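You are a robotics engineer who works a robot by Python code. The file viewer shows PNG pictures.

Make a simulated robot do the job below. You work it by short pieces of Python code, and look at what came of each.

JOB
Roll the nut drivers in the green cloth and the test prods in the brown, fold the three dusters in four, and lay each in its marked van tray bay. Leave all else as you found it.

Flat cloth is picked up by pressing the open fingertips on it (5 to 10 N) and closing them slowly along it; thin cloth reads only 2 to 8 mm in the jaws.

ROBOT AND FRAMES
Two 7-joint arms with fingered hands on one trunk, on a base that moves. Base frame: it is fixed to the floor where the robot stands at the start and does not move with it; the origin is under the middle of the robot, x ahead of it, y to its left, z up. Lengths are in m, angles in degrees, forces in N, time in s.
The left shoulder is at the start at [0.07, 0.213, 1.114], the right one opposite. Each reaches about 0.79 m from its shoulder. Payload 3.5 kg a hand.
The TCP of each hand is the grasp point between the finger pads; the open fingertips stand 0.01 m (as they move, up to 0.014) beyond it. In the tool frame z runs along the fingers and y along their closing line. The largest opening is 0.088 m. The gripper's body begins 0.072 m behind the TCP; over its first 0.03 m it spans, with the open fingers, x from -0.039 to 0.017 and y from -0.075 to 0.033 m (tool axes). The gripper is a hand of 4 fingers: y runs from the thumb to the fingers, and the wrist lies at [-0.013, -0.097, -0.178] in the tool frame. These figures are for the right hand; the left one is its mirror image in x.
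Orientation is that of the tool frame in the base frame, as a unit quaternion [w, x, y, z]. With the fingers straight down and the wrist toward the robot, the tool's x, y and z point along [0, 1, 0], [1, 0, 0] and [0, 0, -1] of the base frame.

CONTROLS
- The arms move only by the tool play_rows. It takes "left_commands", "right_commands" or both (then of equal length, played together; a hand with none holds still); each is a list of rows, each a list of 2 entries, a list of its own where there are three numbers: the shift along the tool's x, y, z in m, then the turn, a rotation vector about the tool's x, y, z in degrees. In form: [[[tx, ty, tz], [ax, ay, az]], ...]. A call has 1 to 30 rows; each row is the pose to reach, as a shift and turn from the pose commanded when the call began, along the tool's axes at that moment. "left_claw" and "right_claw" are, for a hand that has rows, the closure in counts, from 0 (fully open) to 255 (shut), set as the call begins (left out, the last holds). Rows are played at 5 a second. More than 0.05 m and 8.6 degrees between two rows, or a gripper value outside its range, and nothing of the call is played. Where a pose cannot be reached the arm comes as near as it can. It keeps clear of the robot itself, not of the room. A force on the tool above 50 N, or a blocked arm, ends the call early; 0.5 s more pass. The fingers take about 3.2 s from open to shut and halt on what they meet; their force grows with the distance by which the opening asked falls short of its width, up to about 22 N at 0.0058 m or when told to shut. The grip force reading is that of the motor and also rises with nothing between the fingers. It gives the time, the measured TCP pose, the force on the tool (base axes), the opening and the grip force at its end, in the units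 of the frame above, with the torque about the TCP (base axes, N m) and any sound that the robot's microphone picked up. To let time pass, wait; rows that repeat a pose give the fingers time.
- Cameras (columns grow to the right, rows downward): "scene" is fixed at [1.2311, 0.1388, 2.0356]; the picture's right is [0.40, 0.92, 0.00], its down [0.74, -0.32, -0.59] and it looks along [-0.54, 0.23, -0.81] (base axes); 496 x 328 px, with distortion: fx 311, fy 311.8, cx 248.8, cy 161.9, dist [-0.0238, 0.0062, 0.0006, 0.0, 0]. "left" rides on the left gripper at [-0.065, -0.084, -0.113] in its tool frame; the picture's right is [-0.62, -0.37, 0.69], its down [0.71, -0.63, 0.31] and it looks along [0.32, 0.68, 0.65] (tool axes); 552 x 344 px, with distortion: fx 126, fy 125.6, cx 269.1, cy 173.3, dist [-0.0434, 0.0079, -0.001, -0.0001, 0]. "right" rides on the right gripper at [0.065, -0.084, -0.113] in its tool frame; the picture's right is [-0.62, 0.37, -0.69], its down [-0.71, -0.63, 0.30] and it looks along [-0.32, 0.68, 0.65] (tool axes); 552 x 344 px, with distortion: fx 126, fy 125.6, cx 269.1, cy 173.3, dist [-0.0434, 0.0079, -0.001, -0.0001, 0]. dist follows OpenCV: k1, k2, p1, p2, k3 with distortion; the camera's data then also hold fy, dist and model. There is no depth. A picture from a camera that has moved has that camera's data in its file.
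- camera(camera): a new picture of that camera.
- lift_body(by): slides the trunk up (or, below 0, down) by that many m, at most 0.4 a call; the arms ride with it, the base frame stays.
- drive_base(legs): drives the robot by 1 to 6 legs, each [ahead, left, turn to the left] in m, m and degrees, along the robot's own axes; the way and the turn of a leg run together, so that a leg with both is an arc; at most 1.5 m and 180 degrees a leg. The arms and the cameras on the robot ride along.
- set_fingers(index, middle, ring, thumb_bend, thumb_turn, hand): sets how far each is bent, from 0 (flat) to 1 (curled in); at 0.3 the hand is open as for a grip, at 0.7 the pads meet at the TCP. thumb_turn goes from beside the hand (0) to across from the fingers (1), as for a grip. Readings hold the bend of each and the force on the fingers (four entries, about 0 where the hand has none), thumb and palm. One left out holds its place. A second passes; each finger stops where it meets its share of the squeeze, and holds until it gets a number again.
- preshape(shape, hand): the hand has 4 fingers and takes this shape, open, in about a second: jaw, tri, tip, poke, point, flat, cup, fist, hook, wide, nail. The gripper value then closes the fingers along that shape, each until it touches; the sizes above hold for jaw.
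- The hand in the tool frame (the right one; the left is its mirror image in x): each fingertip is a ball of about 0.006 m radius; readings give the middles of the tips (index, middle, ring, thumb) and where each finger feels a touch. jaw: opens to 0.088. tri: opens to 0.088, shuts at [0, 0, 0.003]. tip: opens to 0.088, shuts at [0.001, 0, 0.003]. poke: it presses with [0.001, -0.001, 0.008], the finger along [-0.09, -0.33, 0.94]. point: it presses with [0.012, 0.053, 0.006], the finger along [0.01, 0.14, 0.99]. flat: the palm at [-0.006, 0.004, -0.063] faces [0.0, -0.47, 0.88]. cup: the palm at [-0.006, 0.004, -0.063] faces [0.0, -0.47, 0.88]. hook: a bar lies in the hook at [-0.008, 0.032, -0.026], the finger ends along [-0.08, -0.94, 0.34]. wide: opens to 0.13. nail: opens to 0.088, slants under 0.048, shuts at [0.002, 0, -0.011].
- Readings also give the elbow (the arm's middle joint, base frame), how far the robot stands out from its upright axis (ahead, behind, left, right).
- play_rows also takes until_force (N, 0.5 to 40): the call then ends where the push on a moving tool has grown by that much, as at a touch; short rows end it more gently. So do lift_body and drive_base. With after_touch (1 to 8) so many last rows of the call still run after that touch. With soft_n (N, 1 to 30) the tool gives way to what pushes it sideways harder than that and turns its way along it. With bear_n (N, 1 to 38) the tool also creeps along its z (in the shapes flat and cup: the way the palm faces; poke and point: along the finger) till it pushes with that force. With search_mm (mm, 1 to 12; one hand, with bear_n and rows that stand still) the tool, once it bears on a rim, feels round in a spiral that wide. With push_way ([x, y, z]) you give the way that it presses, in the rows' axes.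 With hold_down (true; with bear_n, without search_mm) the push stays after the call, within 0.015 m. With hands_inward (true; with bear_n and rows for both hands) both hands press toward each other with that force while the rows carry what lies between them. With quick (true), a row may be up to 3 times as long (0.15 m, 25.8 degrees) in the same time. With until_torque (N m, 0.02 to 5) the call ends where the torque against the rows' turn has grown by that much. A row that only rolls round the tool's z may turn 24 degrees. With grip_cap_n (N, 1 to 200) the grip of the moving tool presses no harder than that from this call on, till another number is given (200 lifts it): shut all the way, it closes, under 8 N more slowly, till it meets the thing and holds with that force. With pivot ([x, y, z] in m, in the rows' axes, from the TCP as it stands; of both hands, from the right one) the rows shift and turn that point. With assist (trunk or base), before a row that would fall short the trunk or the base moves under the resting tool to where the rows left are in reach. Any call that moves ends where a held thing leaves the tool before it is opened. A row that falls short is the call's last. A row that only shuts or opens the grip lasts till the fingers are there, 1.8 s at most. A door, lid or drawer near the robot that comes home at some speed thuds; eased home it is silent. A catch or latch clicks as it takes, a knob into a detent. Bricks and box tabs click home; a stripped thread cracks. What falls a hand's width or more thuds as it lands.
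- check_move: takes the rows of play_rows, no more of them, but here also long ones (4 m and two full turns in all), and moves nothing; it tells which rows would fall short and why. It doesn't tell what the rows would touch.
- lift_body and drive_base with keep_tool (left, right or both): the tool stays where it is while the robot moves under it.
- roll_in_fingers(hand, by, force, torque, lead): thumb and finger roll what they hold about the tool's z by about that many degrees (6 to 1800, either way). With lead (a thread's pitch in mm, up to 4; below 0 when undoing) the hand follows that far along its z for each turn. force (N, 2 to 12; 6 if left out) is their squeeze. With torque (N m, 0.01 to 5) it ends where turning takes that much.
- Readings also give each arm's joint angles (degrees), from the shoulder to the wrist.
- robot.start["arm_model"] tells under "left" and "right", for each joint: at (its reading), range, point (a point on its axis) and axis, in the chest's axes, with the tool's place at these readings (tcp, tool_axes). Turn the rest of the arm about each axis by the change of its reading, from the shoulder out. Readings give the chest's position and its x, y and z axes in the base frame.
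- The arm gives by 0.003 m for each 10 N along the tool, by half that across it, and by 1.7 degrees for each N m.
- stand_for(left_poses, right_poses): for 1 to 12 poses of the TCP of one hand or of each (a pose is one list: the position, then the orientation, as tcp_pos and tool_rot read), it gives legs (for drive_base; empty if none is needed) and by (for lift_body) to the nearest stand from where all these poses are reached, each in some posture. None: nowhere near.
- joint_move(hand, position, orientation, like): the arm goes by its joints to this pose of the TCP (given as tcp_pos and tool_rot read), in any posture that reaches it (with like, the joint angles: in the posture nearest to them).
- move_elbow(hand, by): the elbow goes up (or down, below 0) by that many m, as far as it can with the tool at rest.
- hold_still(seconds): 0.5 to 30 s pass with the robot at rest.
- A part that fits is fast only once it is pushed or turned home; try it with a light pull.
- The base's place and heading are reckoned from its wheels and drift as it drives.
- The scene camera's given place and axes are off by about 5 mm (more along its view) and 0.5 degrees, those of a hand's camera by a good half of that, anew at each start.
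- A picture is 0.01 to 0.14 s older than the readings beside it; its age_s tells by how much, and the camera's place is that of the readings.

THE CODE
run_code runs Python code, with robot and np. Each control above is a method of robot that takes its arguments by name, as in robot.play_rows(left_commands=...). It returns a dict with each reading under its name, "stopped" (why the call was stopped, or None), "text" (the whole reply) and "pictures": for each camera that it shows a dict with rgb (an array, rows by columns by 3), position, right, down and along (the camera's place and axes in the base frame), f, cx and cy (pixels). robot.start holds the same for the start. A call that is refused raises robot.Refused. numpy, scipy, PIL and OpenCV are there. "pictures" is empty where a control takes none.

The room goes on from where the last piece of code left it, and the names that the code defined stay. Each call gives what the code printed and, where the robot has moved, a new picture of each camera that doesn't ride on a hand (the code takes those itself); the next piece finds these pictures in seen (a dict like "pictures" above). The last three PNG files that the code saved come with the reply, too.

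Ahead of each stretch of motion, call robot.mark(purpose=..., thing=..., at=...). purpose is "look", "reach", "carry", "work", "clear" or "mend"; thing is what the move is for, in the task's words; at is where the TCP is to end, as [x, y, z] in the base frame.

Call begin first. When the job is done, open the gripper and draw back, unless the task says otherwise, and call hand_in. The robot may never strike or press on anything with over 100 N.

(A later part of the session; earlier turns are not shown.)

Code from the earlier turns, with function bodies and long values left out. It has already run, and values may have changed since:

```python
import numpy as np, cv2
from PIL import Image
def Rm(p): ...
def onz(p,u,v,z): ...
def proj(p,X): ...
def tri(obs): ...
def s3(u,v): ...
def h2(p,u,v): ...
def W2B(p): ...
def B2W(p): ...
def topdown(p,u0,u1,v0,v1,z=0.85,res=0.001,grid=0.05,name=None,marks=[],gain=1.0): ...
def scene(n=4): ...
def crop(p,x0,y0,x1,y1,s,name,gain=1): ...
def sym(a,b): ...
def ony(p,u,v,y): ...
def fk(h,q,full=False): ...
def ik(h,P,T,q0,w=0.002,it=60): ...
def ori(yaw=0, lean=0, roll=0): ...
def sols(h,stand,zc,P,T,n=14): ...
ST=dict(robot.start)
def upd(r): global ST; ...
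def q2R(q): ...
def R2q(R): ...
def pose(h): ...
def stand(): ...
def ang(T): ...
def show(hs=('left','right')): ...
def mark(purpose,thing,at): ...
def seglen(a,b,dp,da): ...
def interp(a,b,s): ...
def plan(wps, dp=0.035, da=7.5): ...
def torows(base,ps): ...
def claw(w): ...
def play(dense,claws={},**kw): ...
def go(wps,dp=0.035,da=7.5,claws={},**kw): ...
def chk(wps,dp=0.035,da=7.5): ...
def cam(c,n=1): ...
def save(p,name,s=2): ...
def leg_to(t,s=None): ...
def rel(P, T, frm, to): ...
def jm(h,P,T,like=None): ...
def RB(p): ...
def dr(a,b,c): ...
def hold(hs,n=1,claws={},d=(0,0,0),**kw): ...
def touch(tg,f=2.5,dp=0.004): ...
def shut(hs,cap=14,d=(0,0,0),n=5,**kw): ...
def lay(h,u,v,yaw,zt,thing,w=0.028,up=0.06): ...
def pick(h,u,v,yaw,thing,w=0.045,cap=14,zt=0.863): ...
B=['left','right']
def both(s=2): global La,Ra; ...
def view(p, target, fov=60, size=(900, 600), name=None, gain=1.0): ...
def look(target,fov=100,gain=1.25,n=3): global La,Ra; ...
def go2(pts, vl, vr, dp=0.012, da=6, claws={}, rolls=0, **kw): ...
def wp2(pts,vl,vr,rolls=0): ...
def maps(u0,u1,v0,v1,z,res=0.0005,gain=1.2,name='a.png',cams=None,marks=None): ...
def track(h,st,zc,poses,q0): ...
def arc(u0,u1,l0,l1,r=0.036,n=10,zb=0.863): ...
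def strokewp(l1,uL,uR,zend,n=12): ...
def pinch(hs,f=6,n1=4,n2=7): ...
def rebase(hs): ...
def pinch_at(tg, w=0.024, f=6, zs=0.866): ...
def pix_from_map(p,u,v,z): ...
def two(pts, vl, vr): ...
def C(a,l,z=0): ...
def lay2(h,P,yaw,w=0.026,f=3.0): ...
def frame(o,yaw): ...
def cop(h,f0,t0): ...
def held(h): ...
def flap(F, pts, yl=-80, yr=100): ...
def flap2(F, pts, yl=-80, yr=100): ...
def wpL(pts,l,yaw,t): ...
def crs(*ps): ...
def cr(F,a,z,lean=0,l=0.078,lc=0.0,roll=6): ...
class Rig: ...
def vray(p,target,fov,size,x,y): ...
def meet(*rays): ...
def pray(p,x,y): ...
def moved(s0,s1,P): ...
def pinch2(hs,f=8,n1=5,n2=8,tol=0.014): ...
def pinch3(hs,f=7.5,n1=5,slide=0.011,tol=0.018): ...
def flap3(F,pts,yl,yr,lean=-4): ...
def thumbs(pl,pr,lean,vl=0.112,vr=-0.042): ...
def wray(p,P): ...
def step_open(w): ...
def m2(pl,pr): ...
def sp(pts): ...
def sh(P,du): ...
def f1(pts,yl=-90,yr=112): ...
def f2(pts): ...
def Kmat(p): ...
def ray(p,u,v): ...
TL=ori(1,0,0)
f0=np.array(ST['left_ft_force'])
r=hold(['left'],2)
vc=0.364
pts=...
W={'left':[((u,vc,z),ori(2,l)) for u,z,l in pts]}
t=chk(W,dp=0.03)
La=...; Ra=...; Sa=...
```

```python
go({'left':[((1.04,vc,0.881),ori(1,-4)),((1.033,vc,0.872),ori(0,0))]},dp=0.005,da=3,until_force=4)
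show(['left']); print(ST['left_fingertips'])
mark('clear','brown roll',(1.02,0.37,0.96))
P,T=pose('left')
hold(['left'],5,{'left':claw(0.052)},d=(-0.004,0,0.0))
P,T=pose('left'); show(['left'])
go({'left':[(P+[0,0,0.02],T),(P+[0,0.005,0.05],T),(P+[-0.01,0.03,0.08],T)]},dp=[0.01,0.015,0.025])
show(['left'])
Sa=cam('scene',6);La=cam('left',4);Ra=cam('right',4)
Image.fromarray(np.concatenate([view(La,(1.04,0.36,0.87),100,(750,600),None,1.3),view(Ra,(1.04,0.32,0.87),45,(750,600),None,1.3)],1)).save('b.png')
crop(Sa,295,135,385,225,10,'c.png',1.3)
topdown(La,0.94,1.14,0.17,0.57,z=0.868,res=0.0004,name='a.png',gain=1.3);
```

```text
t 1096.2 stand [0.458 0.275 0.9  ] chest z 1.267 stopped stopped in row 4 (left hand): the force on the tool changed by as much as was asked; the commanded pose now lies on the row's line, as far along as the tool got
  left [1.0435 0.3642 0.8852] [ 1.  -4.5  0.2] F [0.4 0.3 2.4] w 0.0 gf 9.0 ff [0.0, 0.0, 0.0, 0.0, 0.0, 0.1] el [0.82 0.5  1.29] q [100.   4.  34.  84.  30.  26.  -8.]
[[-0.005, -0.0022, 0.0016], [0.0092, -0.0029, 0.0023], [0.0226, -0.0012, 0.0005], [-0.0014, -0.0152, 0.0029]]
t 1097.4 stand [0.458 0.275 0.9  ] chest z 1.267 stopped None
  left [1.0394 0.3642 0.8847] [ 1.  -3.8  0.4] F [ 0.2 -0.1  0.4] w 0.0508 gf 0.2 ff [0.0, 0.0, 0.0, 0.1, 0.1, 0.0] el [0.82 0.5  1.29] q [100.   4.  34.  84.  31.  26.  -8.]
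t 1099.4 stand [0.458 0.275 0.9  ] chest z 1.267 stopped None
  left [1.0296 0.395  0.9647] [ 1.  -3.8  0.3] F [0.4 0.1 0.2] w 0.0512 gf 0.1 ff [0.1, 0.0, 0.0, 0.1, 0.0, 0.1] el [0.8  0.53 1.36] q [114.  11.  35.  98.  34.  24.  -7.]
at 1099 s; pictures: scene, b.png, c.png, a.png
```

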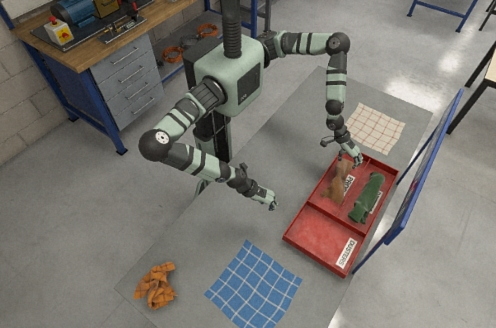

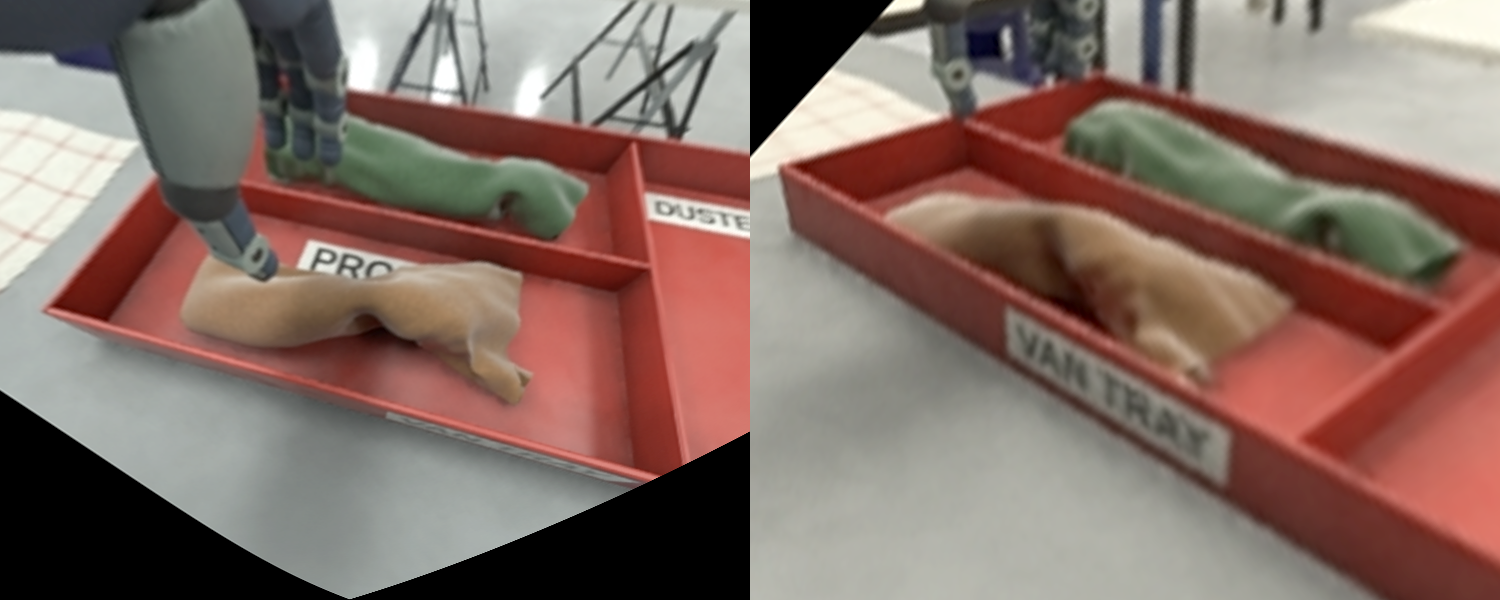

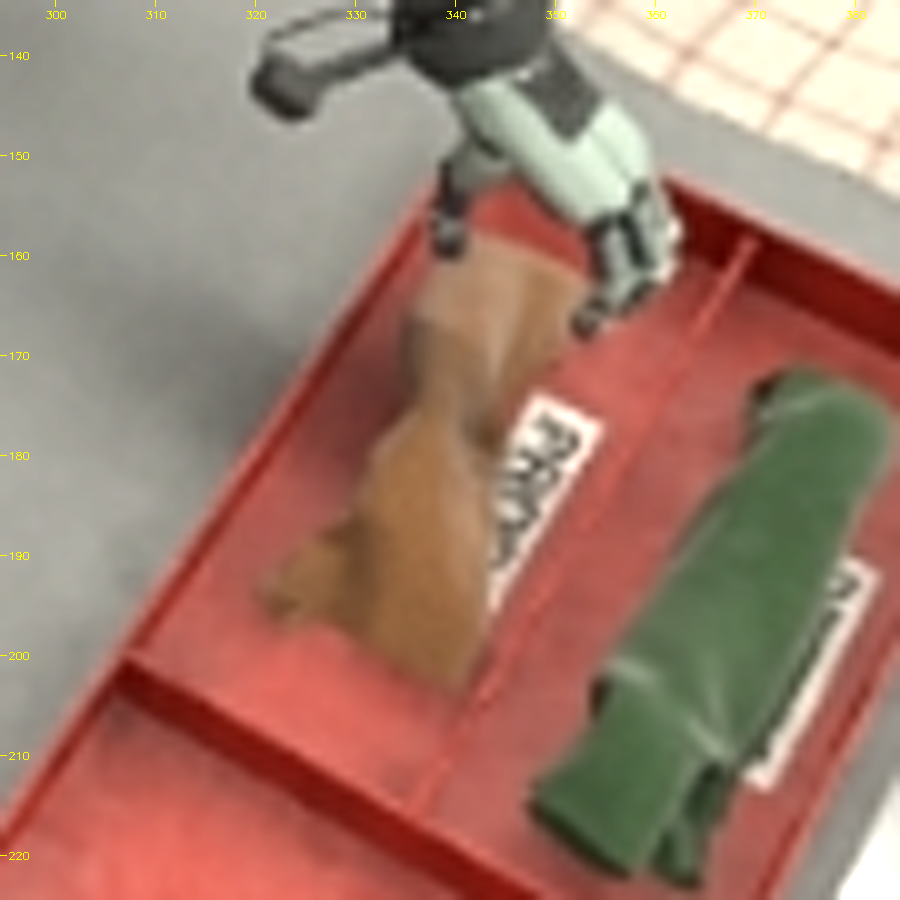

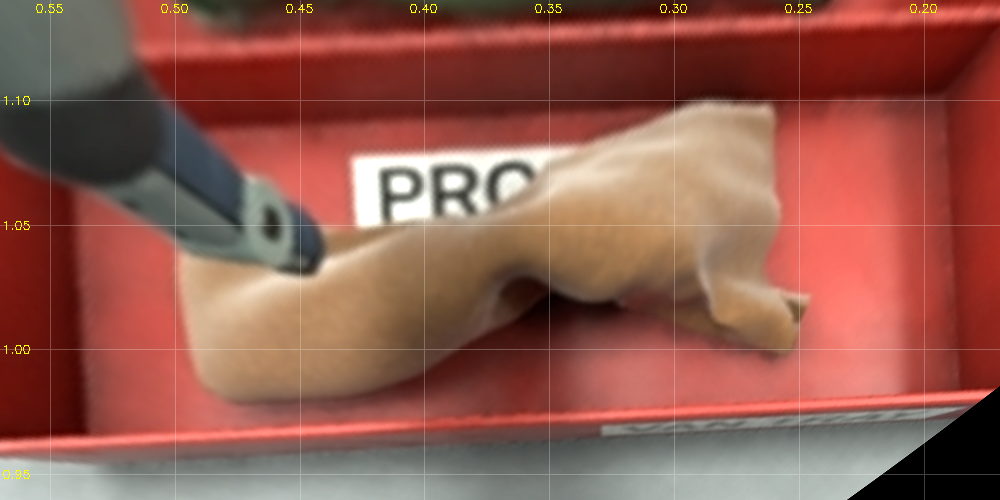

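```python
mark('look','brown roll',(1.06,0.36,0.95))
W={'left':[((1.10,0.47,0.955),ori(-70,-8))],'right':[((1.0,0.12,0.97),ori(55,-8,0)),((1.09,0.215,0.945),ori(78,-12,0))]}
W['left']=[((1.06,0.43,0.962),ori(-35,-5))]+W['left']
t=chk(W,dp=0.03); print(t[:300])
if t.startswith('every'):
    go(W,dp=0.035,da=8,claws={'right':claw(0.07)})
    show(B)
    La=cam('left',6);Ra=cam('right',6)
    Image.fromarray(np.concatenate([view(La,(1.035,0.40,0.87),65,(750,800),None,1.4),view(Ra,(1.045,0.33,0.87),65,(750,800),None,1.4)],1)).save('b.png')
    maps(0.95,1.13,0.21,0.54,0.866,res=0.00044,name='a.png',gain=1.3)
```

```text
every row is in reach
left fingertips at the last pose, as now bent (base frame): [[0.718, 0.949, 0.956], [0.726, 0.96, 0.956], [0.735, 0.971, 0.959], [0.671, 0.993, 0.948]]
right fingertips at the last pose, as now bent (base frame): [[0.81, 0.764, 0.946], [0.823, 0.769, 0.945], [0.836, 0.773, 0.94
t 1102.8 stand [0.458 0.275 0.9  ] chest z 1.2668 stopped None
  left [1.0996 0.4699 0.9551] [-70.2  -8.3   0.1] F [ 0.2 -0.1  0.1] w 0.0512 gf 0.0 ff [0.0, 0.0, 0.1, 0.0, 0.0, 0.0] el [0.8  0.59 1.24] q [ 89.  21.  29.  36. -28. -51. -71.]
  right [1.0903 0.2152 0.946 ] [ 78.  -11.8  -0.2] F [ 0.4 -1.2  0.1] w 0.0696 gf 0.1 ff [0.1, 0.0, 0.1, 0.1, 0.0, 0.0] el [0.82 0.01 1.24] q [ 89.  14.  38.  44. -16. -45. -80.]
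at 1103 s; pictures: scene, b.png, a.png
```

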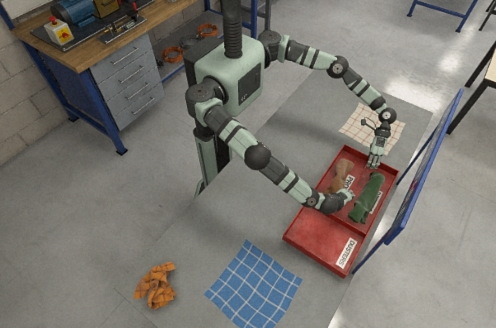

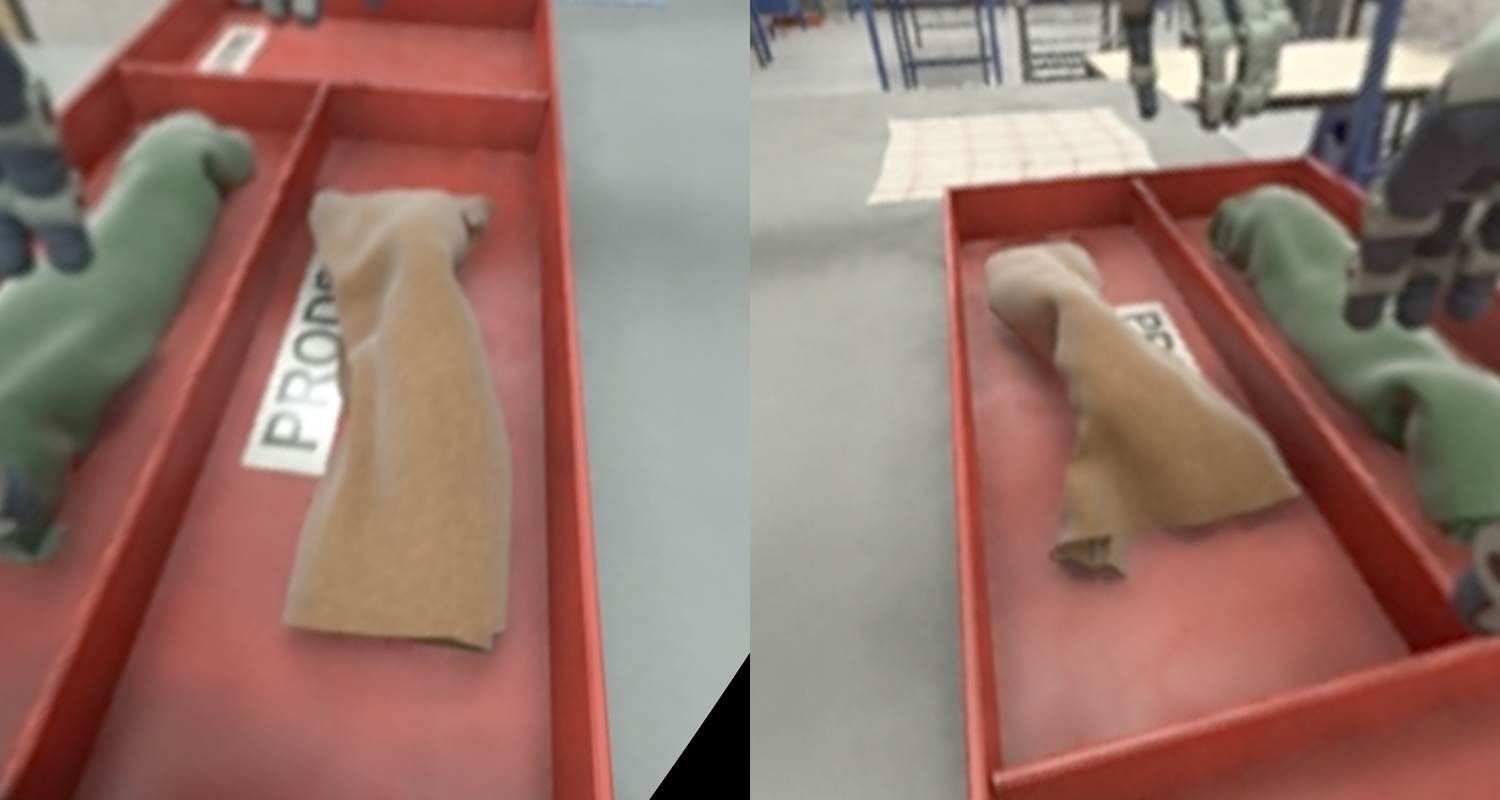

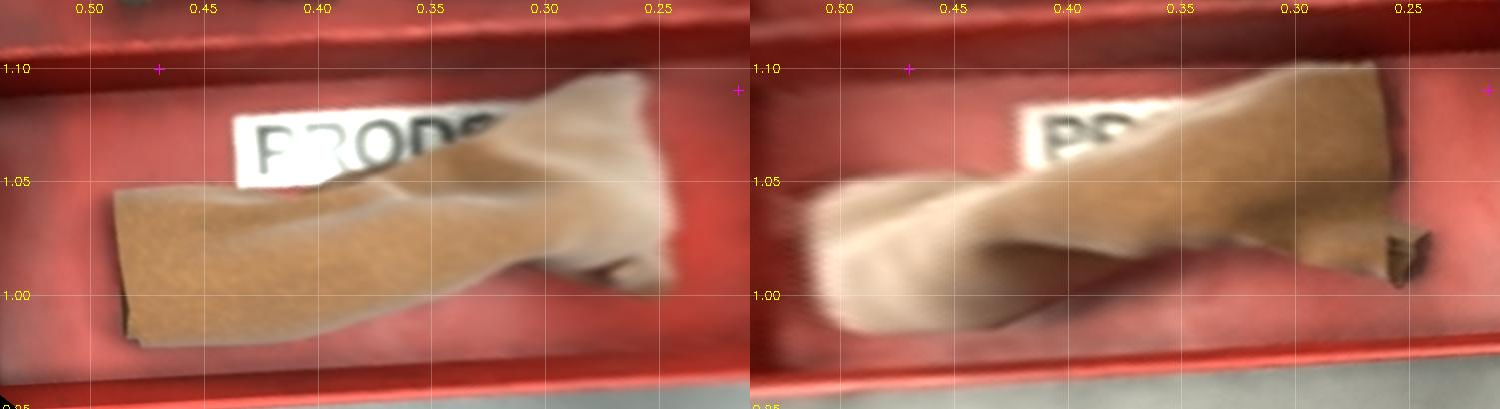

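```python
TR=ori(-18,0); d=np.array([np.cos(np.radians(-18)),np.sin(np.radians(-18)),0])
th0=np.array([0.991,0.268,0]); P0=th0+0.046*d
mark('work','brown cloth',(1.05,0.26,0.868))
W={'right':[((1.06,0.235,0.94),ori(30,-6)),((P0[0],P0[1],0.915),TR)],'left':[((1.02,0.53,0.975),ori(-45,-5)),((0.92,0.55,0.99),ori(-20,-5,-4))]}
Wd={'right':[((P0[0],P0[1],0.8695),TR)]}
t=chk({'right':W['right']+Wd['right'],'left':W['left']+W['left'][-1:]},dp=0.03); print(t[:300])
if t.startswith('every'):
    go(W,dp=0.03,da=8,claws={'right':claw(0.08)})
    La=cam('left',3);Ra=cam('right',3)
    topdown(Ra,0.94,1.14,0.17,0.45,z=0.895,res=0.0004,name='a.png',gain=1.3,marks=[th0,P0])
    topdown(Ra,0.94,1.14,0.17,0.45,z=0.861,res=0.0004,name='b.png',gain=1.3,marks=[th0,P0])
    show(B)
```

```text
every row is in reach
left fingertips at the last pose, as now bent (base frame): [[0.533, 0.949, 0.99], [0.531, 0.963, 0.989], [0.528, 0.977, 0.991], [0.469, 0.942, 0.985]]
right fingertips at the last pose, as now bent (base frame): [[0.791, 0.769, 0.866], [0.795, 0.754, 0.866], [0.799, 0.741, 0.8
t 1106.9 stand [0.458 0.275 0.9  ] chest z 1.2664 stopped None
  left [0.9204 0.5501 0.9897] [-20.1  -4.6  -4.1] F [0.1 0.  0.2] w 0.0512 gf 0.1 ff [0.0, 0.0, 0.0, 0.0, 0.0, 0.1] el [0.68 0.7  1.41] q [138.  44.  -2. 121.  -8.  13. -60.]
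  right [1.0352 0.2536 0.9146] [-18.2   0.2  -0.1] F [ 0.8 -0.7  0.4] w 0.0789 gf 0.0 ff [0.0, 0.1, 0.0, 0.0, 0.1, 0.1] el [0.82 0.11 1.27] q [94. -3. 56. 70. 62. 22.  6.]
at 1107 s; pictures: scene, a.png, b.png
```

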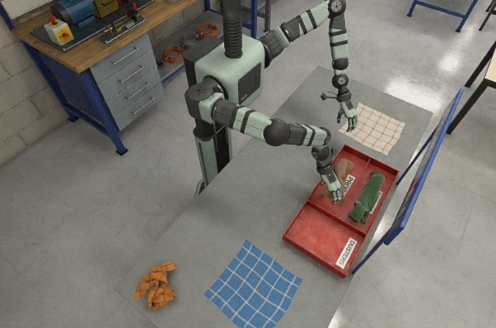

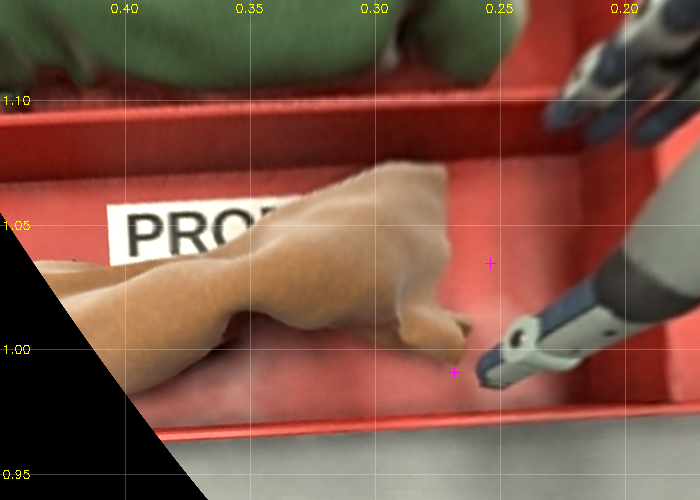

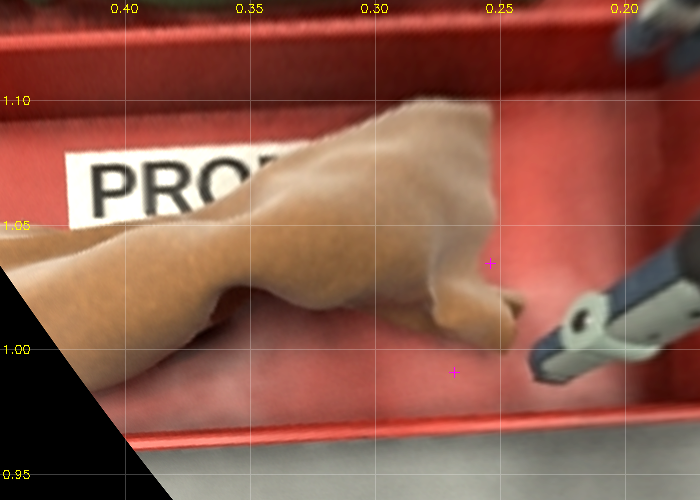

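```python
P0=np.array([1.035,0.248,0])
go({'right':[((P0[0],P0[1],0.88),TR),((P0[0],P0[1],0.8685),TR)]},dp=[0.012,0.006],until_force=3); show(['right'])
P1=P0+0.018*d+[0.002,0.016,0]
go({'right':[((P1[0],P1[1],0.8685),TR)]},dp=0.004,claws={'right':claw(0.044)},until_force=4); show(['right'])
mark('clear','brown roll',(1.03,0.2,0.96))
go({'right':[((P1[0]-0.008,P1[1]-0.004,0.885),TR),((P1[0]-0.01,P1[1]-0.01,0.925),TR),((1.02,0.20,0.96),ori(0,-5))]},dp=[0.01,0.02,0.025])
La=cam('left',4);Ra=cam('right',4);Sa=cam('scene',5)
maps(0.95,1.13,0.21,0.54,0.866,res=0.00044,name='a.png',gain=1.3)
Image.fromarray(np.concatenate([view(La,(1.035,0.38,0.87),65,(750,600),None,1.4),view(Ra,(1.045,0.33,0.87),75,(750,600),None,1.4)],1)).save('b.png')
topdown(Sa,0.5,1.3,-0.6,1.05,z=0.853,res=0.0012,name='c.png');
```

```text
t 1109.3 stand [0.458 0.275 0.9  ] chest z 1.2669 stopped None
  right [1.0352 0.2483 0.8692] [-17.7  -0.    0.2] F [ 0.6 -0.4  0.5] w 0.0789 gf 0.1 ff [0.0, 0.0, 0.0, 0.0, 0.0, 0.0] el [0.82 0.11 1.24] q [87. -3. 54. 66. 57. 26.  2.]
t 1111.0 stand [0.458 0.275 0.9  ] chest z 1.2669 stopped None
  right [1.054  0.2589 0.8676] [-18.2   0.2   0. ] F [ 0.5 -0.4  0.8] w 0.0429 gf 5.5 ff [0.0, 0.0, 0.0, 0.1, 0.1, 0.0] el [0.82 0.13 1.23] q [86. -7. 53. 56. 55. 22. -2.]
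at 1112 s; pictures: scene, a.png, b.png, c.png
```

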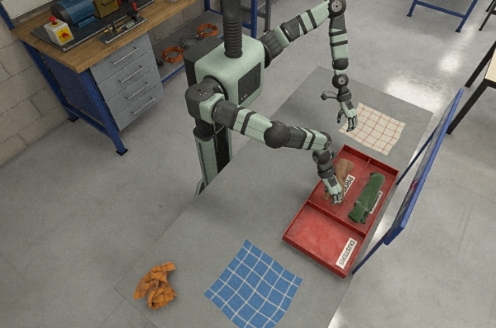

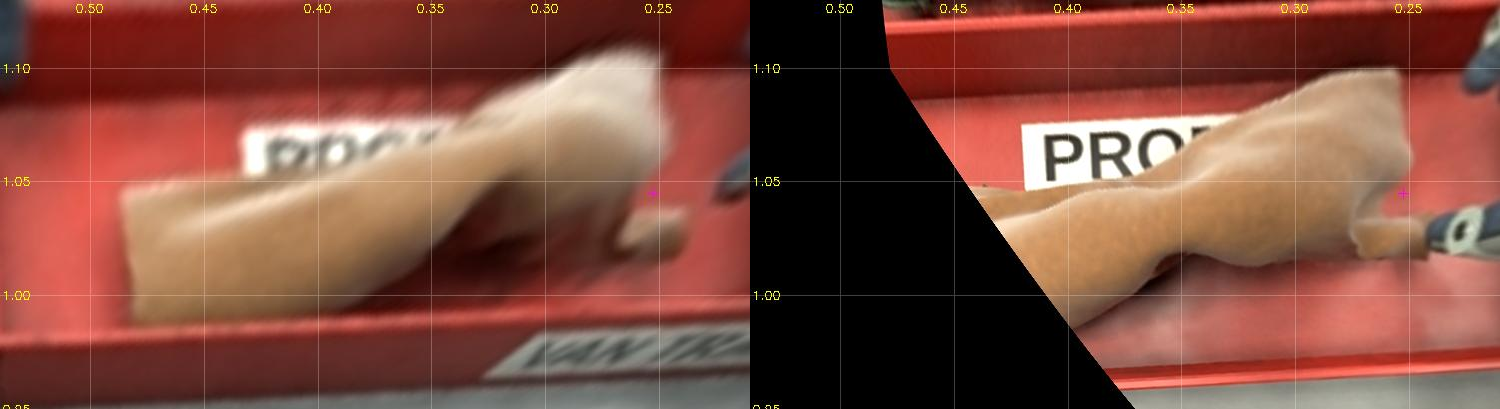

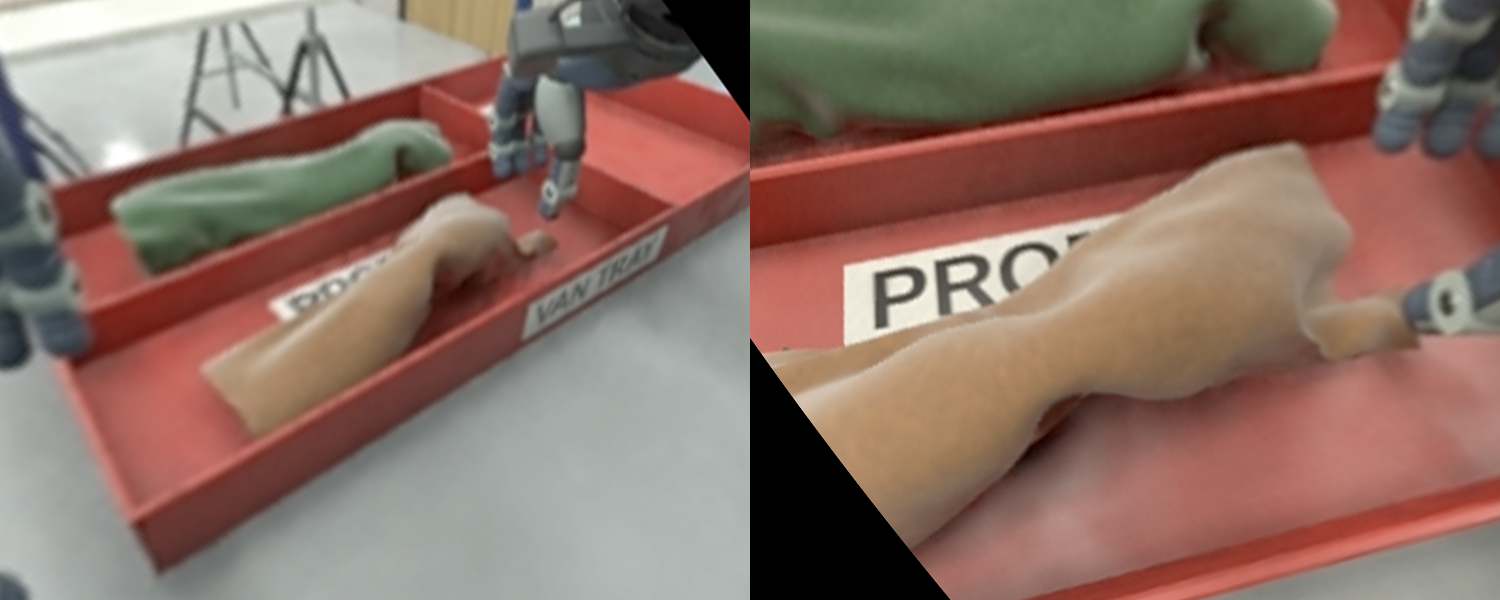

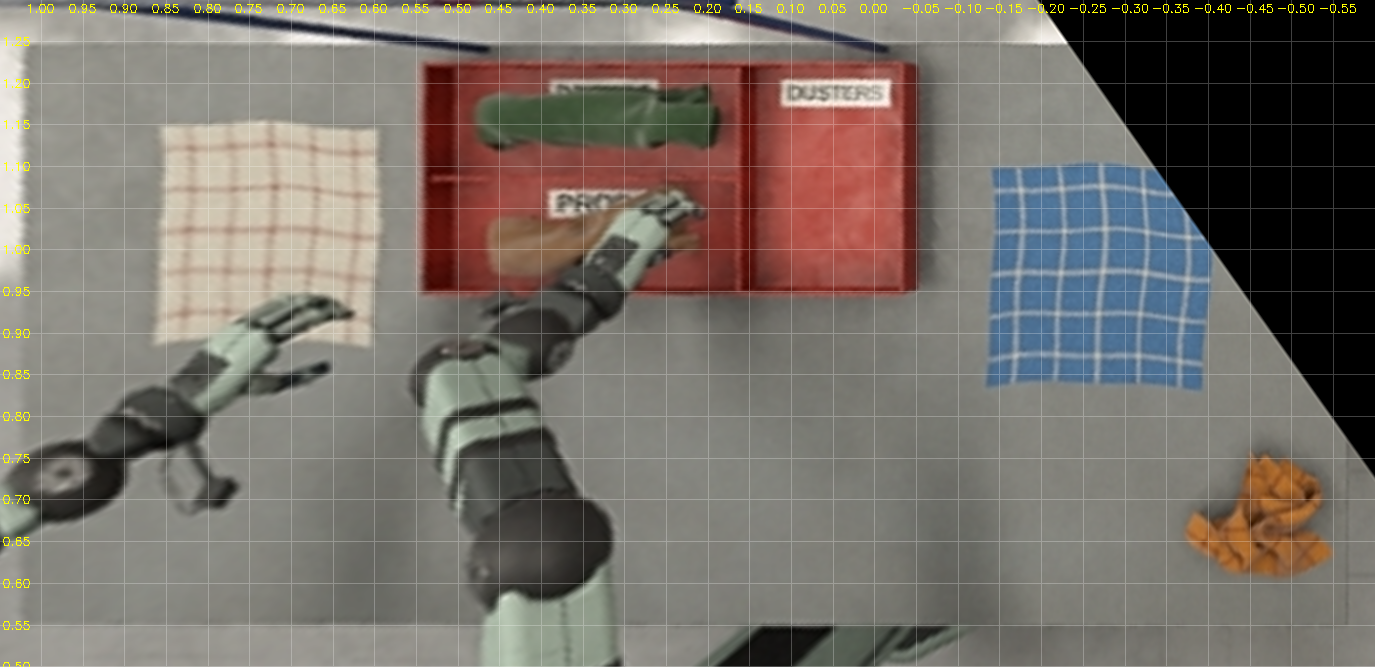

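```python
show(B)
mark('reach','cream duster',(1.037,0.76,0.93))
W={'right':[((1.035,0.245,0.945),ori(-10,-2)),((1.025,0.24,0.955),ori(0,-3,0))],'left':[((0.97,0.50,0.975),ori(-10,-4,-2)),((1.025,0.455,0.955),ori(0,-3,0))]}
t=chk(W,dp=0.03); print(t[:300])
go(W,dp=0.03,claws={h:claw(0.034) for h in B})
if ST['stopped']: print(ST['stopped']); go({h:W[h][1:] for h in B},dp=0.03)
upd(robot.drive_base(legs=[leg_to((0.455,0.69,0.5))]))
show(B)
La=cam('left',3);Ra=cam('right',3);Sa=cam('scene',3)
maps(0.86,1.22,0.57,0.95,0.854,res=0.00052,name='a.png',gain=1.0)
topdown(Sa,0.82,1.22,0.52,0.95,z=0.854,res=0.0006,name='c.png');
```

```text
t 1112.3 stand [0.458 0.275 0.9  ] chest z 1.2669 stopped stopped in row 4 (right hand): the held thing left the tool; the commanded pose is now the measured one
  left [0.9206 0.5505 0.9897] [-20.1  -4.6  -4.1] F [ 0.2 -0.1 -0.1] w 0.0512 gf 0.1 ff [0.0, 0.1, 0.1, 0.0, 0.1, 0.0] el [0.68 0.7  1.41] q [138.  44.  -2. 121.  -8.  13. -60.]
  right [1.045  0.2523 0.8989] [-17.8  -0.3  -0. ] F [ 0.2 -1.   0.6] w 0.0422 gf 0.0 ff [0.0, 0.0, 0.1, 0.0, 0.0, 0.1] el [0.82 0.11 1.26] q [91. -4. 55. 66. 59. 23.  2.]
every row is in reach
left fingertips at the last pose, as now bent (base frame): [[0.67, 0.933, 0.954], [0.662, 0.945, 0.954], [0.655, 0.957, 0.957], [0.612, 0.904, 0.951]]
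right fingertips at the last pose, as now bent (base frame): [[0.772, 0.756, 0.953], [0.78, 0.744, 0.953], [0.787, 0.732, 0.95
t 1117.8 stand [0.455 0.69  1.5  ] chest z 1.2668 stopped None
  left [1.0189 0.872  0.9551] [ 0.3 -2.9 -0.2] F [ 0.1  0.1 -0.2] w 0.0347 gf 0.1 ff [0.1, 0.0, 0.1, 0.0, 0.0, 0.0] el [0.78 0.97 1.38] q [118.  15.  23. 101.  20.  23. -12.]
  right [1.0204 0.657  0.9541] [-0.  -3.1  0.1] F [ 0.6 -0.5  0.2] w 0.0327 gf 0.0 ff [0.1, 0.1, 0.0, 0.0, 0.0, 0.0] el [0.82 0.46 1.32] q [103.   8.  54.  91.  50.  28.  -8.]
at 1118 s; pictures: scene, a.png, c.png
```

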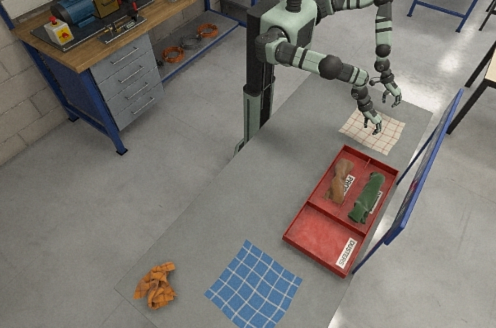

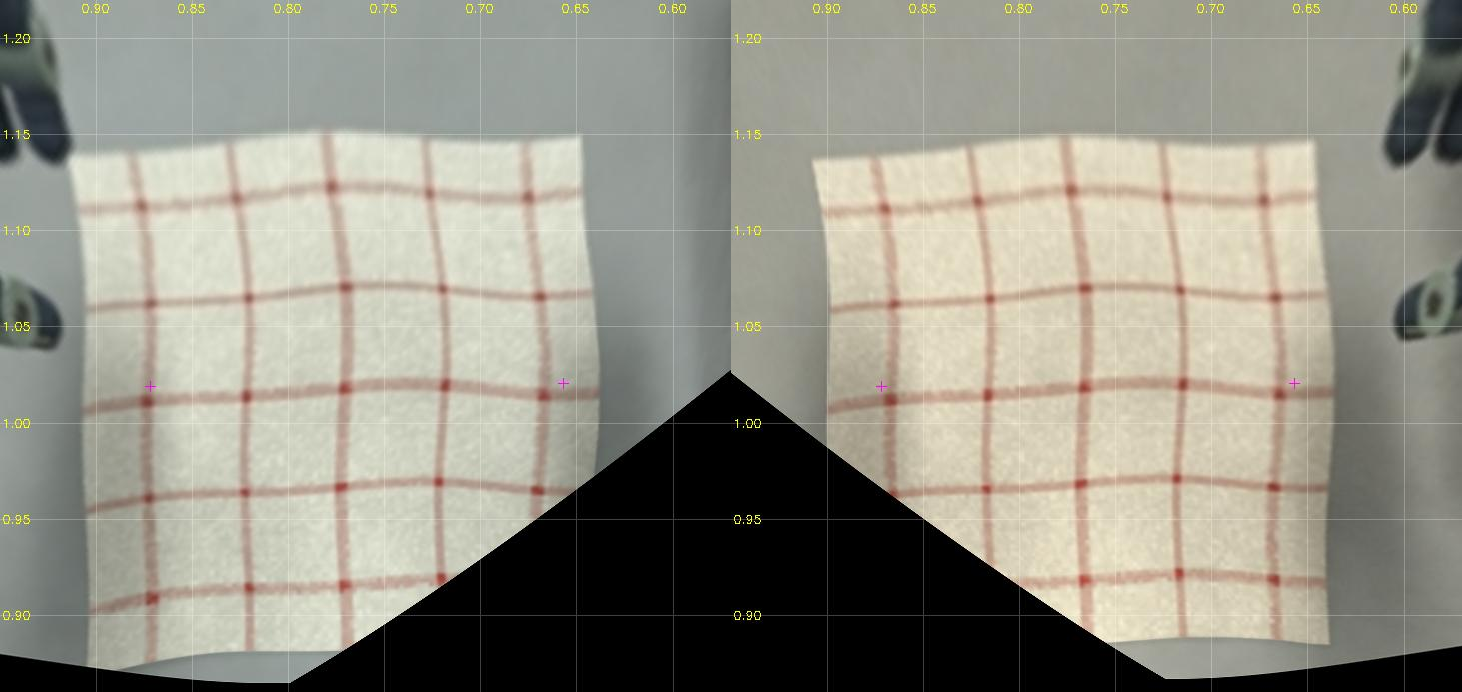

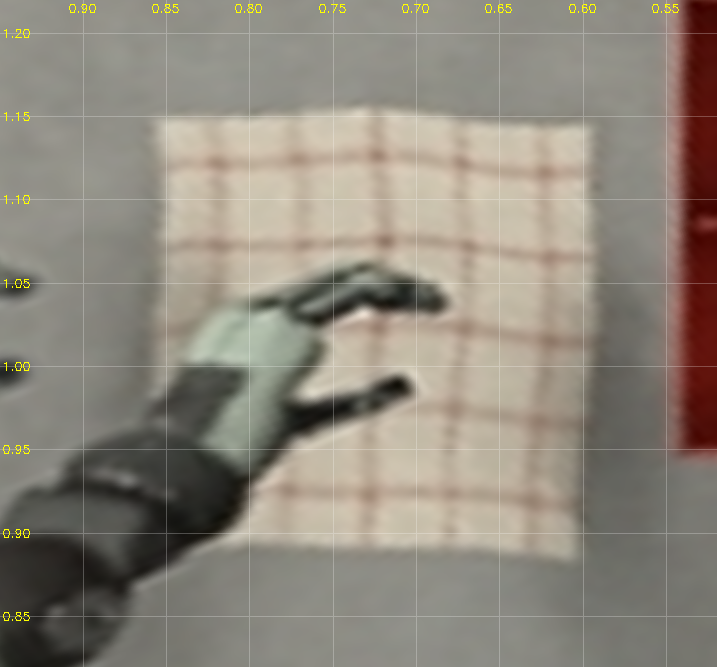

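```python
TL=ori(1.5,0.6);TR=ori(1.5,0)
pl=(1.0098,0.872);pr=(1.0155,0.668)
W={'left':[((*pl,0.90),TL),((*pl,0.877),TL),((*pl,0.865),TL)],'right':[((*pr,0.90),TR),((*pr,0.878),TR),((*pr,0.866),TR)]}
t=chk(W,dp=0.02); print(t[:300])
if t.startswith('every'):
    mark('reach','cream duster',(1.012,0.77,0.866))
    go(W,dp=[0.028,0.02,0.012])
    g=pinch2(B); show(B)
    mark('work','cream duster',(0.99,0.77,1.0))
    go({'left':[((*pl,0.89),TL)],'right':[((*pr,0.891),TR)]},dp=0.008)
    show(B); print(held('left'),held('right'))
    La=cam('left',3);Ra=cam('right',3)
    maps(0.86,1.18,0.60,0.95,0.856,res=0.00048,name='a.png',gain=1.0)
```

```text
every row is in reach
left fingertips at the last pose, as now bent (base frame): [[0.432, 1.278, 0.862], [0.425, 1.289, 0.862], [0.417, 1.301, 0.865], [0.39, 1.256, 0.862]]
right fingertips at the last pose, as now bent (base frame): [[0.537, 1.115, 0.864], [0.545, 1.103, 0.864], [0.553, 1.092, 0.8
cop {'left': (array([ 0.7, -0.4, -9.6]), array([0.0041, 0.0084])), 'right': (array([-0.2, -0.6, -7.3]), array([-0.0017,  0.0239]))}
cop {'left': (array([ 0.7,  0.1, -7.4]), array([0.0073, 0.0197])), 'right': (array([-0.8, -0.6, -8.2]), array([-0.0049, -0.0175]))}
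gap {'left': 0.0105, 'right': 0.0086}
t 1127.3 stand [0.455 0.69  1.5  ] chest z 1.2669 stopped None
  left [1.01   0.8705 0.8622] [ 1.7 -1.   0. ] F [-0.7 -0.3  8.2] w 0.0 gf 19.7 ff [0.0, 0.1, 0.0, 0.0, 0.1, 0.1] el [0.81 0.96 1.3 ] q [102.  11.  21.  91.  16.  26. -12.]
  right [1.0163 0.6683 0.862 ] [ 1.5 -0.4  0.1] F [ 1.  -1.2  8.5] w 0.0 gf 20.4 ff [0.0, 0.0, 0.0, 0.0, 0.1, 0.0] el [0.82 0.49 1.25] q [ 91.   2.  47.  77.  40.  27. -14.]
t 1128.6 stand [0.455 0.69  1.5  ] chest z 1.2671 stopped None
  left [1.0093 0.8729 0.8858] [ 1.1  0.8 -0. ] F [ 0.1 -1.7 -0.1] w 0.0 gf 19.7 ff [0.0, 0.0, 0.0, 0.1, 0.0, 0.0] el [0.8  0.96 1.33] q [107.  12.  21.  94.  17.  23. -12.]
  right [1.0149 0.6677 0.8869] [1.5 0.6 0.1] F [0.5 1.  0.4] w 0.0 gf 19.5 ff [0.1, 0.0, 0.0, 0.0, 0.1, 0.1] el [0.82 0.49 1.27] q [ 95.   4.  49.  82.  43.  26. -12.]
0.0105 0.0086
at 1129 s; pictures: scene, a.png
```

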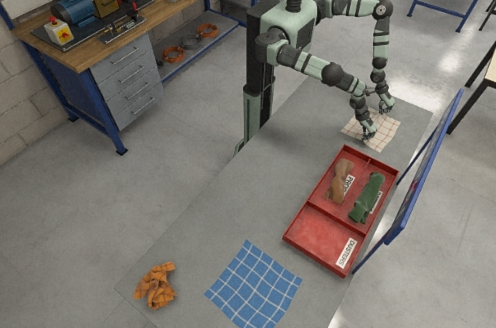

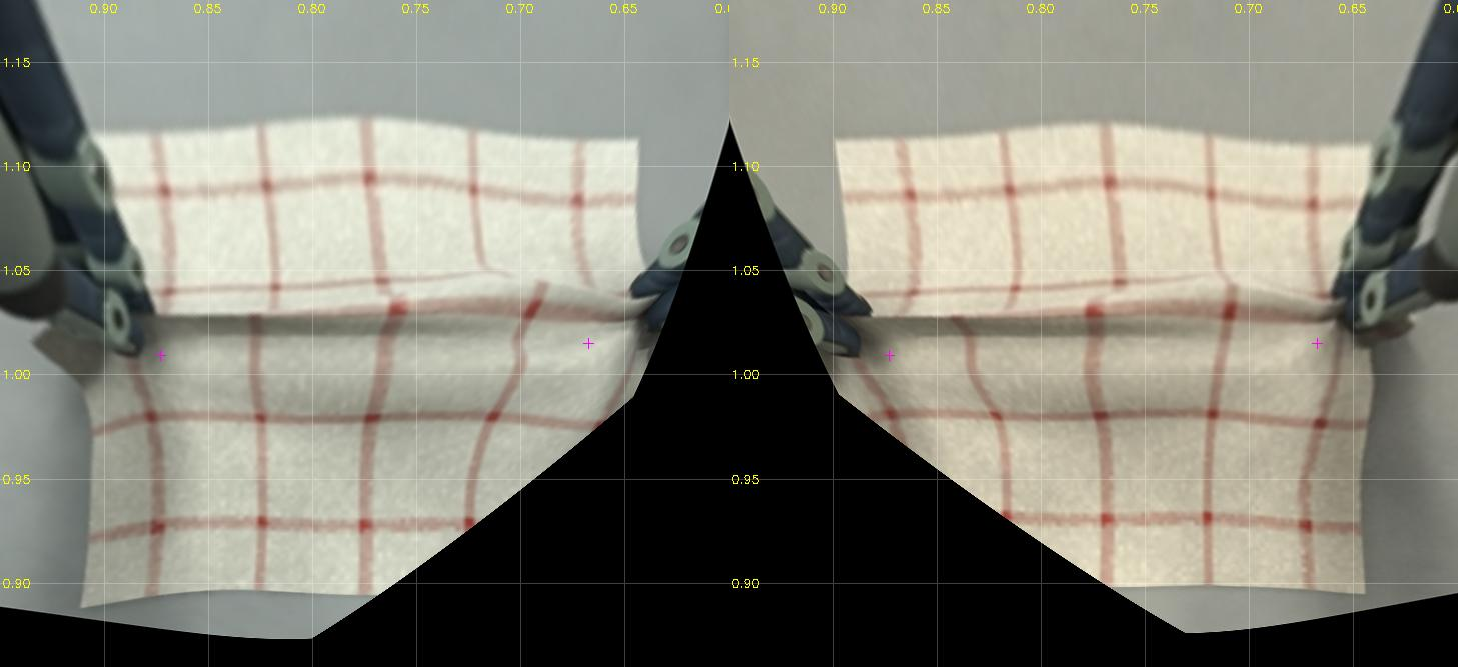

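```python
W={'left':[((1.012,0.870,0.94),ori(1.5,-1)),((1.025,0.870,0.995),ori(1.5,-5))],'right':[((1.018,0.669,0.941),ori(1.5,-1)),((1.03,0.669,0.996),ori(1.5,-5))]}
t=chk(W,dp=0.02); print(t[:100])
go(W,dp=0.014)
show(B); print(held('left'),held('right'))
La=cam('left',2);Ra=cam('right',2);Sa=cam('scene',3)
Image.fromarray(np.concatenate([view(La,(1.025,0.79,0.92),80,(750,600),None,1.0),view(Ra,(1.025,0.75,0.92),80,(750,600),None,1.0)],1)).save('b.png')
crop(Sa,335,80,415,160,11,'c.png',1.0)
```

```text
every row is in reach
left fingertips at the last pose, as now bent (base frame): [[0.428, 1.272, 0.
t 1131.0 stand [0.455 0.69  1.5  ] chest z 1.2672 stopped None
  left [1.0254 0.8698 0.9952] [ 1.7 -4.9  0.1] F [0.  0.2 0.1] w 0.0 gf 20.1 ff [0.0, 0.0, 0.0, 0.0, 0.0, 0.1] el [0.77 0.97 1.41] q [124.  14.  23. 104.  23.  21.  -8.]
  right [1.0295 0.6689 0.9968] [ 1.6 -5.2 -0. ] F [ 0.2 -0.7  0.2] w 0.0 gf 20.2 ff [0.0, 0.0, 0.1, 0.1, 0.0, 0.0] el [0.81 0.47 1.34] q [108.   7.  55.  92.  52.  25.  -7.]
0.0095 0.0086
at 1133 s; pictures: scene, b.png, c.png
```

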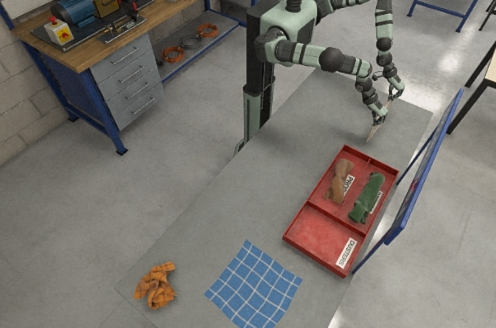

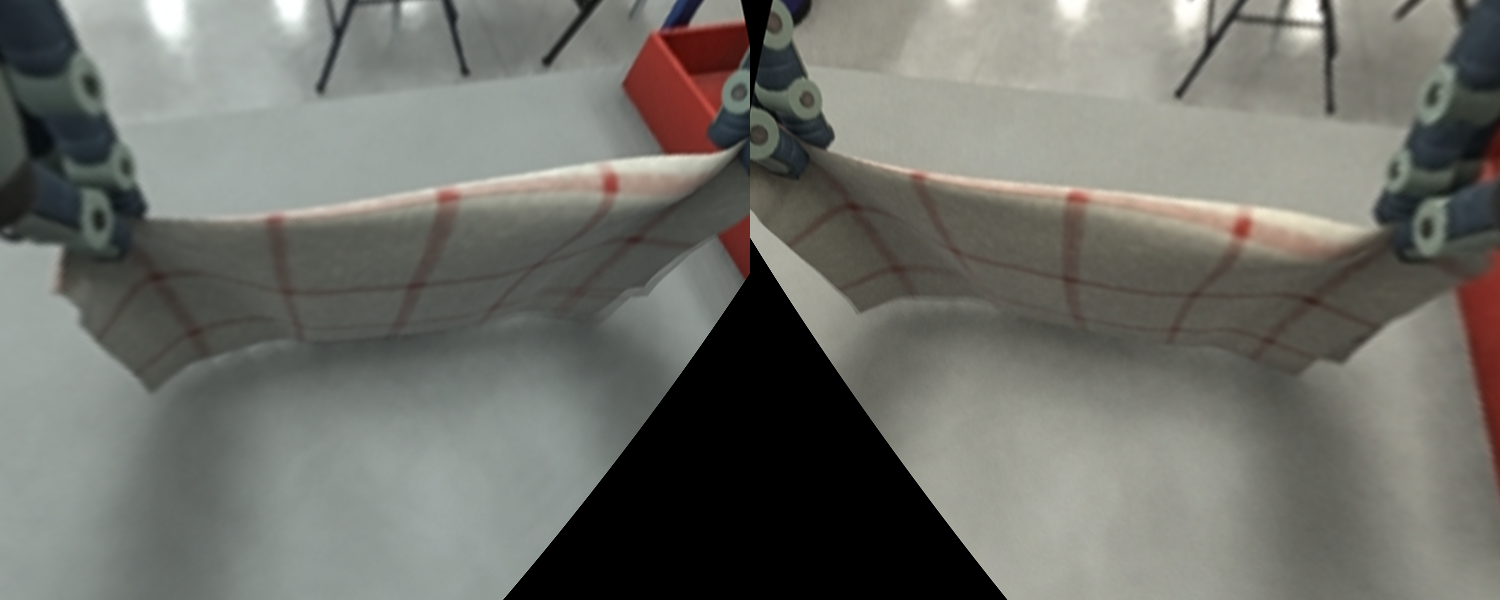

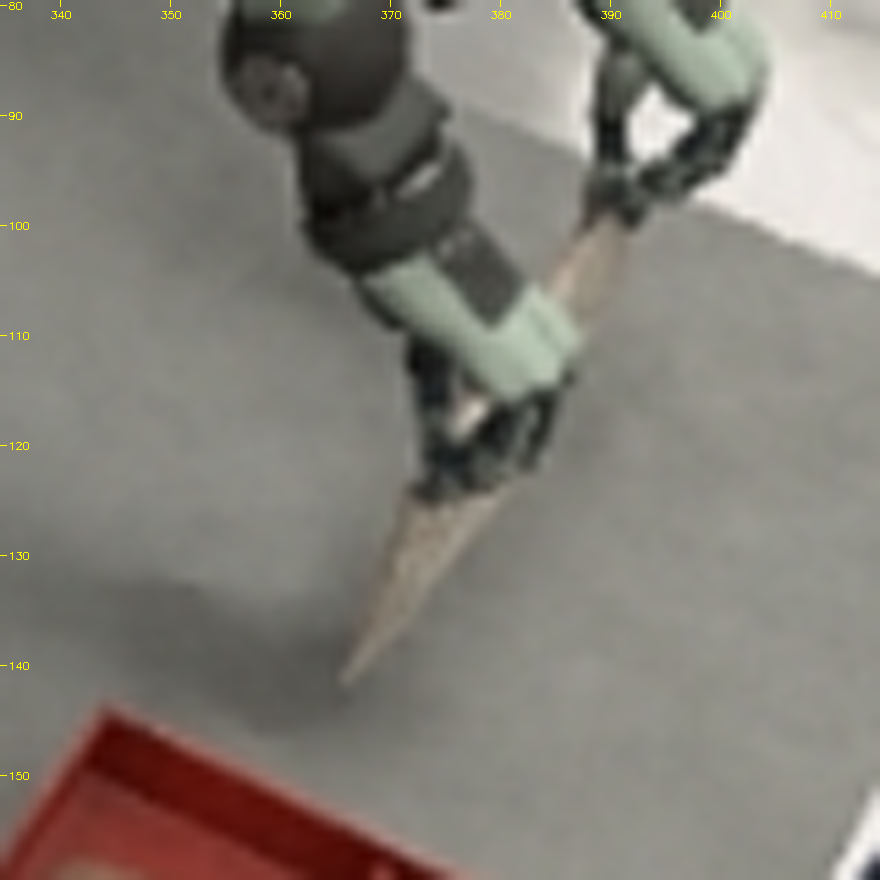

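```python
def two(pts,vl,vr,yaw=1.5):
    k=np.tan(np.radians(yaw))*(vl-vr)/2
    return {'left':[((u-k,vl,z),ori(yaw,l)) for u,z,l in pts],'right':[((u+k,vr,z+0.001),ori(yaw,l)) for u,z,l in pts]}
W=two([(1.005,0.977,-6),(0.975,0.962,-8),(0.94,0.93,-12),(0.91,0.897,-18),(0.888,0.874,-24)],0.870,0.669)
t=chk(W,dp=0.02); print(t[:300])
if t.startswith('every'):
    mark('work','cream duster',(0.888,0.77,0.874))
    go(W,dp=0.013,da=4)
    show(B)
    La=cam('left',3);Ra=cam('right',3);Sa=cam('scene',3)
    maps(0.84,1.08,0.60,0.95,0.856,res=0.00048,name='a.png',gain=1.0)
    topdown(Sa,0.82,1.10,0.55,0.92,z=0.856,res=0.0005,name='c.png');
```

```text
right hand would fall short: row 12 (row 12: joint 2, 5 at its end (1 is at the shoulder); short by 0.008 m and 2.0 degrees; another posture of the arm reaches the last pose; with assist the robot looks for a place from which the rows are in reach)
left fingertips at the last pose, as now bent (base
at 1133 s; pictures: scene
```

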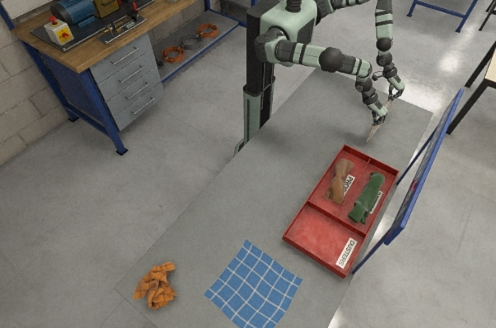

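```python
W=two([(1.01,0.977,-6),(0.985,0.962,-8),(0.95,0.93,-10),(0.92,0.897,-13),(0.898,0.872,-15)],0.870,0.669)
t=chk(W,dp=0.02); print(t[:300])
if t.startswith('every'):
    mark('work','cream duster',(0.898,0.77,0.872))
    go(W,dp=0.013,da=4)
    show(B)
    La=cam('left',3);Ra=cam('right',3);Sa=cam('scene',3)
    maps(0.84,1.08,0.60,0.95,0.856,res=0.00048,name='a.png',gain=1.0)
    topdown(Sa,0.82,1.10,0.55,0.92,z=0.856,res=0.0005,name='c.png');
```

```text
every row is in reach
left fingertips at the last pose, as now bent (base frame): [[0.318, 1.206, 0.869], [0.308, 1.218, 0.868], [0.3, 1.228, 0.87], [0.308, 1.205, 0.867]]
right fingertips at the last pose, as now bent (base frame): [[0.422, 1.045, 0.869], [0.429, 1.035, 0.87], [0.433, 1.019, 0.872]
t 1136.2 stand [0.455 0.69  1.5  ] chest z 1.2672 stopped None
  left [0.8947 0.8705 0.8713] [  1.7 -15.    0. ] F [0.4 0.  0.2] w 0.0 gf 20.2 ff [0.0, 0.1, 0.0, 0.0, 0.1, 0.0] el [0.81 0.96 1.29] q [101.  12.  17. 120.  17.  70.  -4.]
  right [0.9007 0.6693 0.8719] [  1.5 -14.9  -0.1] F [-0.1 -0.8  0.3] w 0.0 gf 19.4 ff [0.0, 0.0, 0.0, 0.1, 0.0, 0.0] el [0.82 0.53 1.23] q [ 87.  -4.  48. 105.  75.  62.  32.]
at 1136 s; pictures: scene, a.png, c.png
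```

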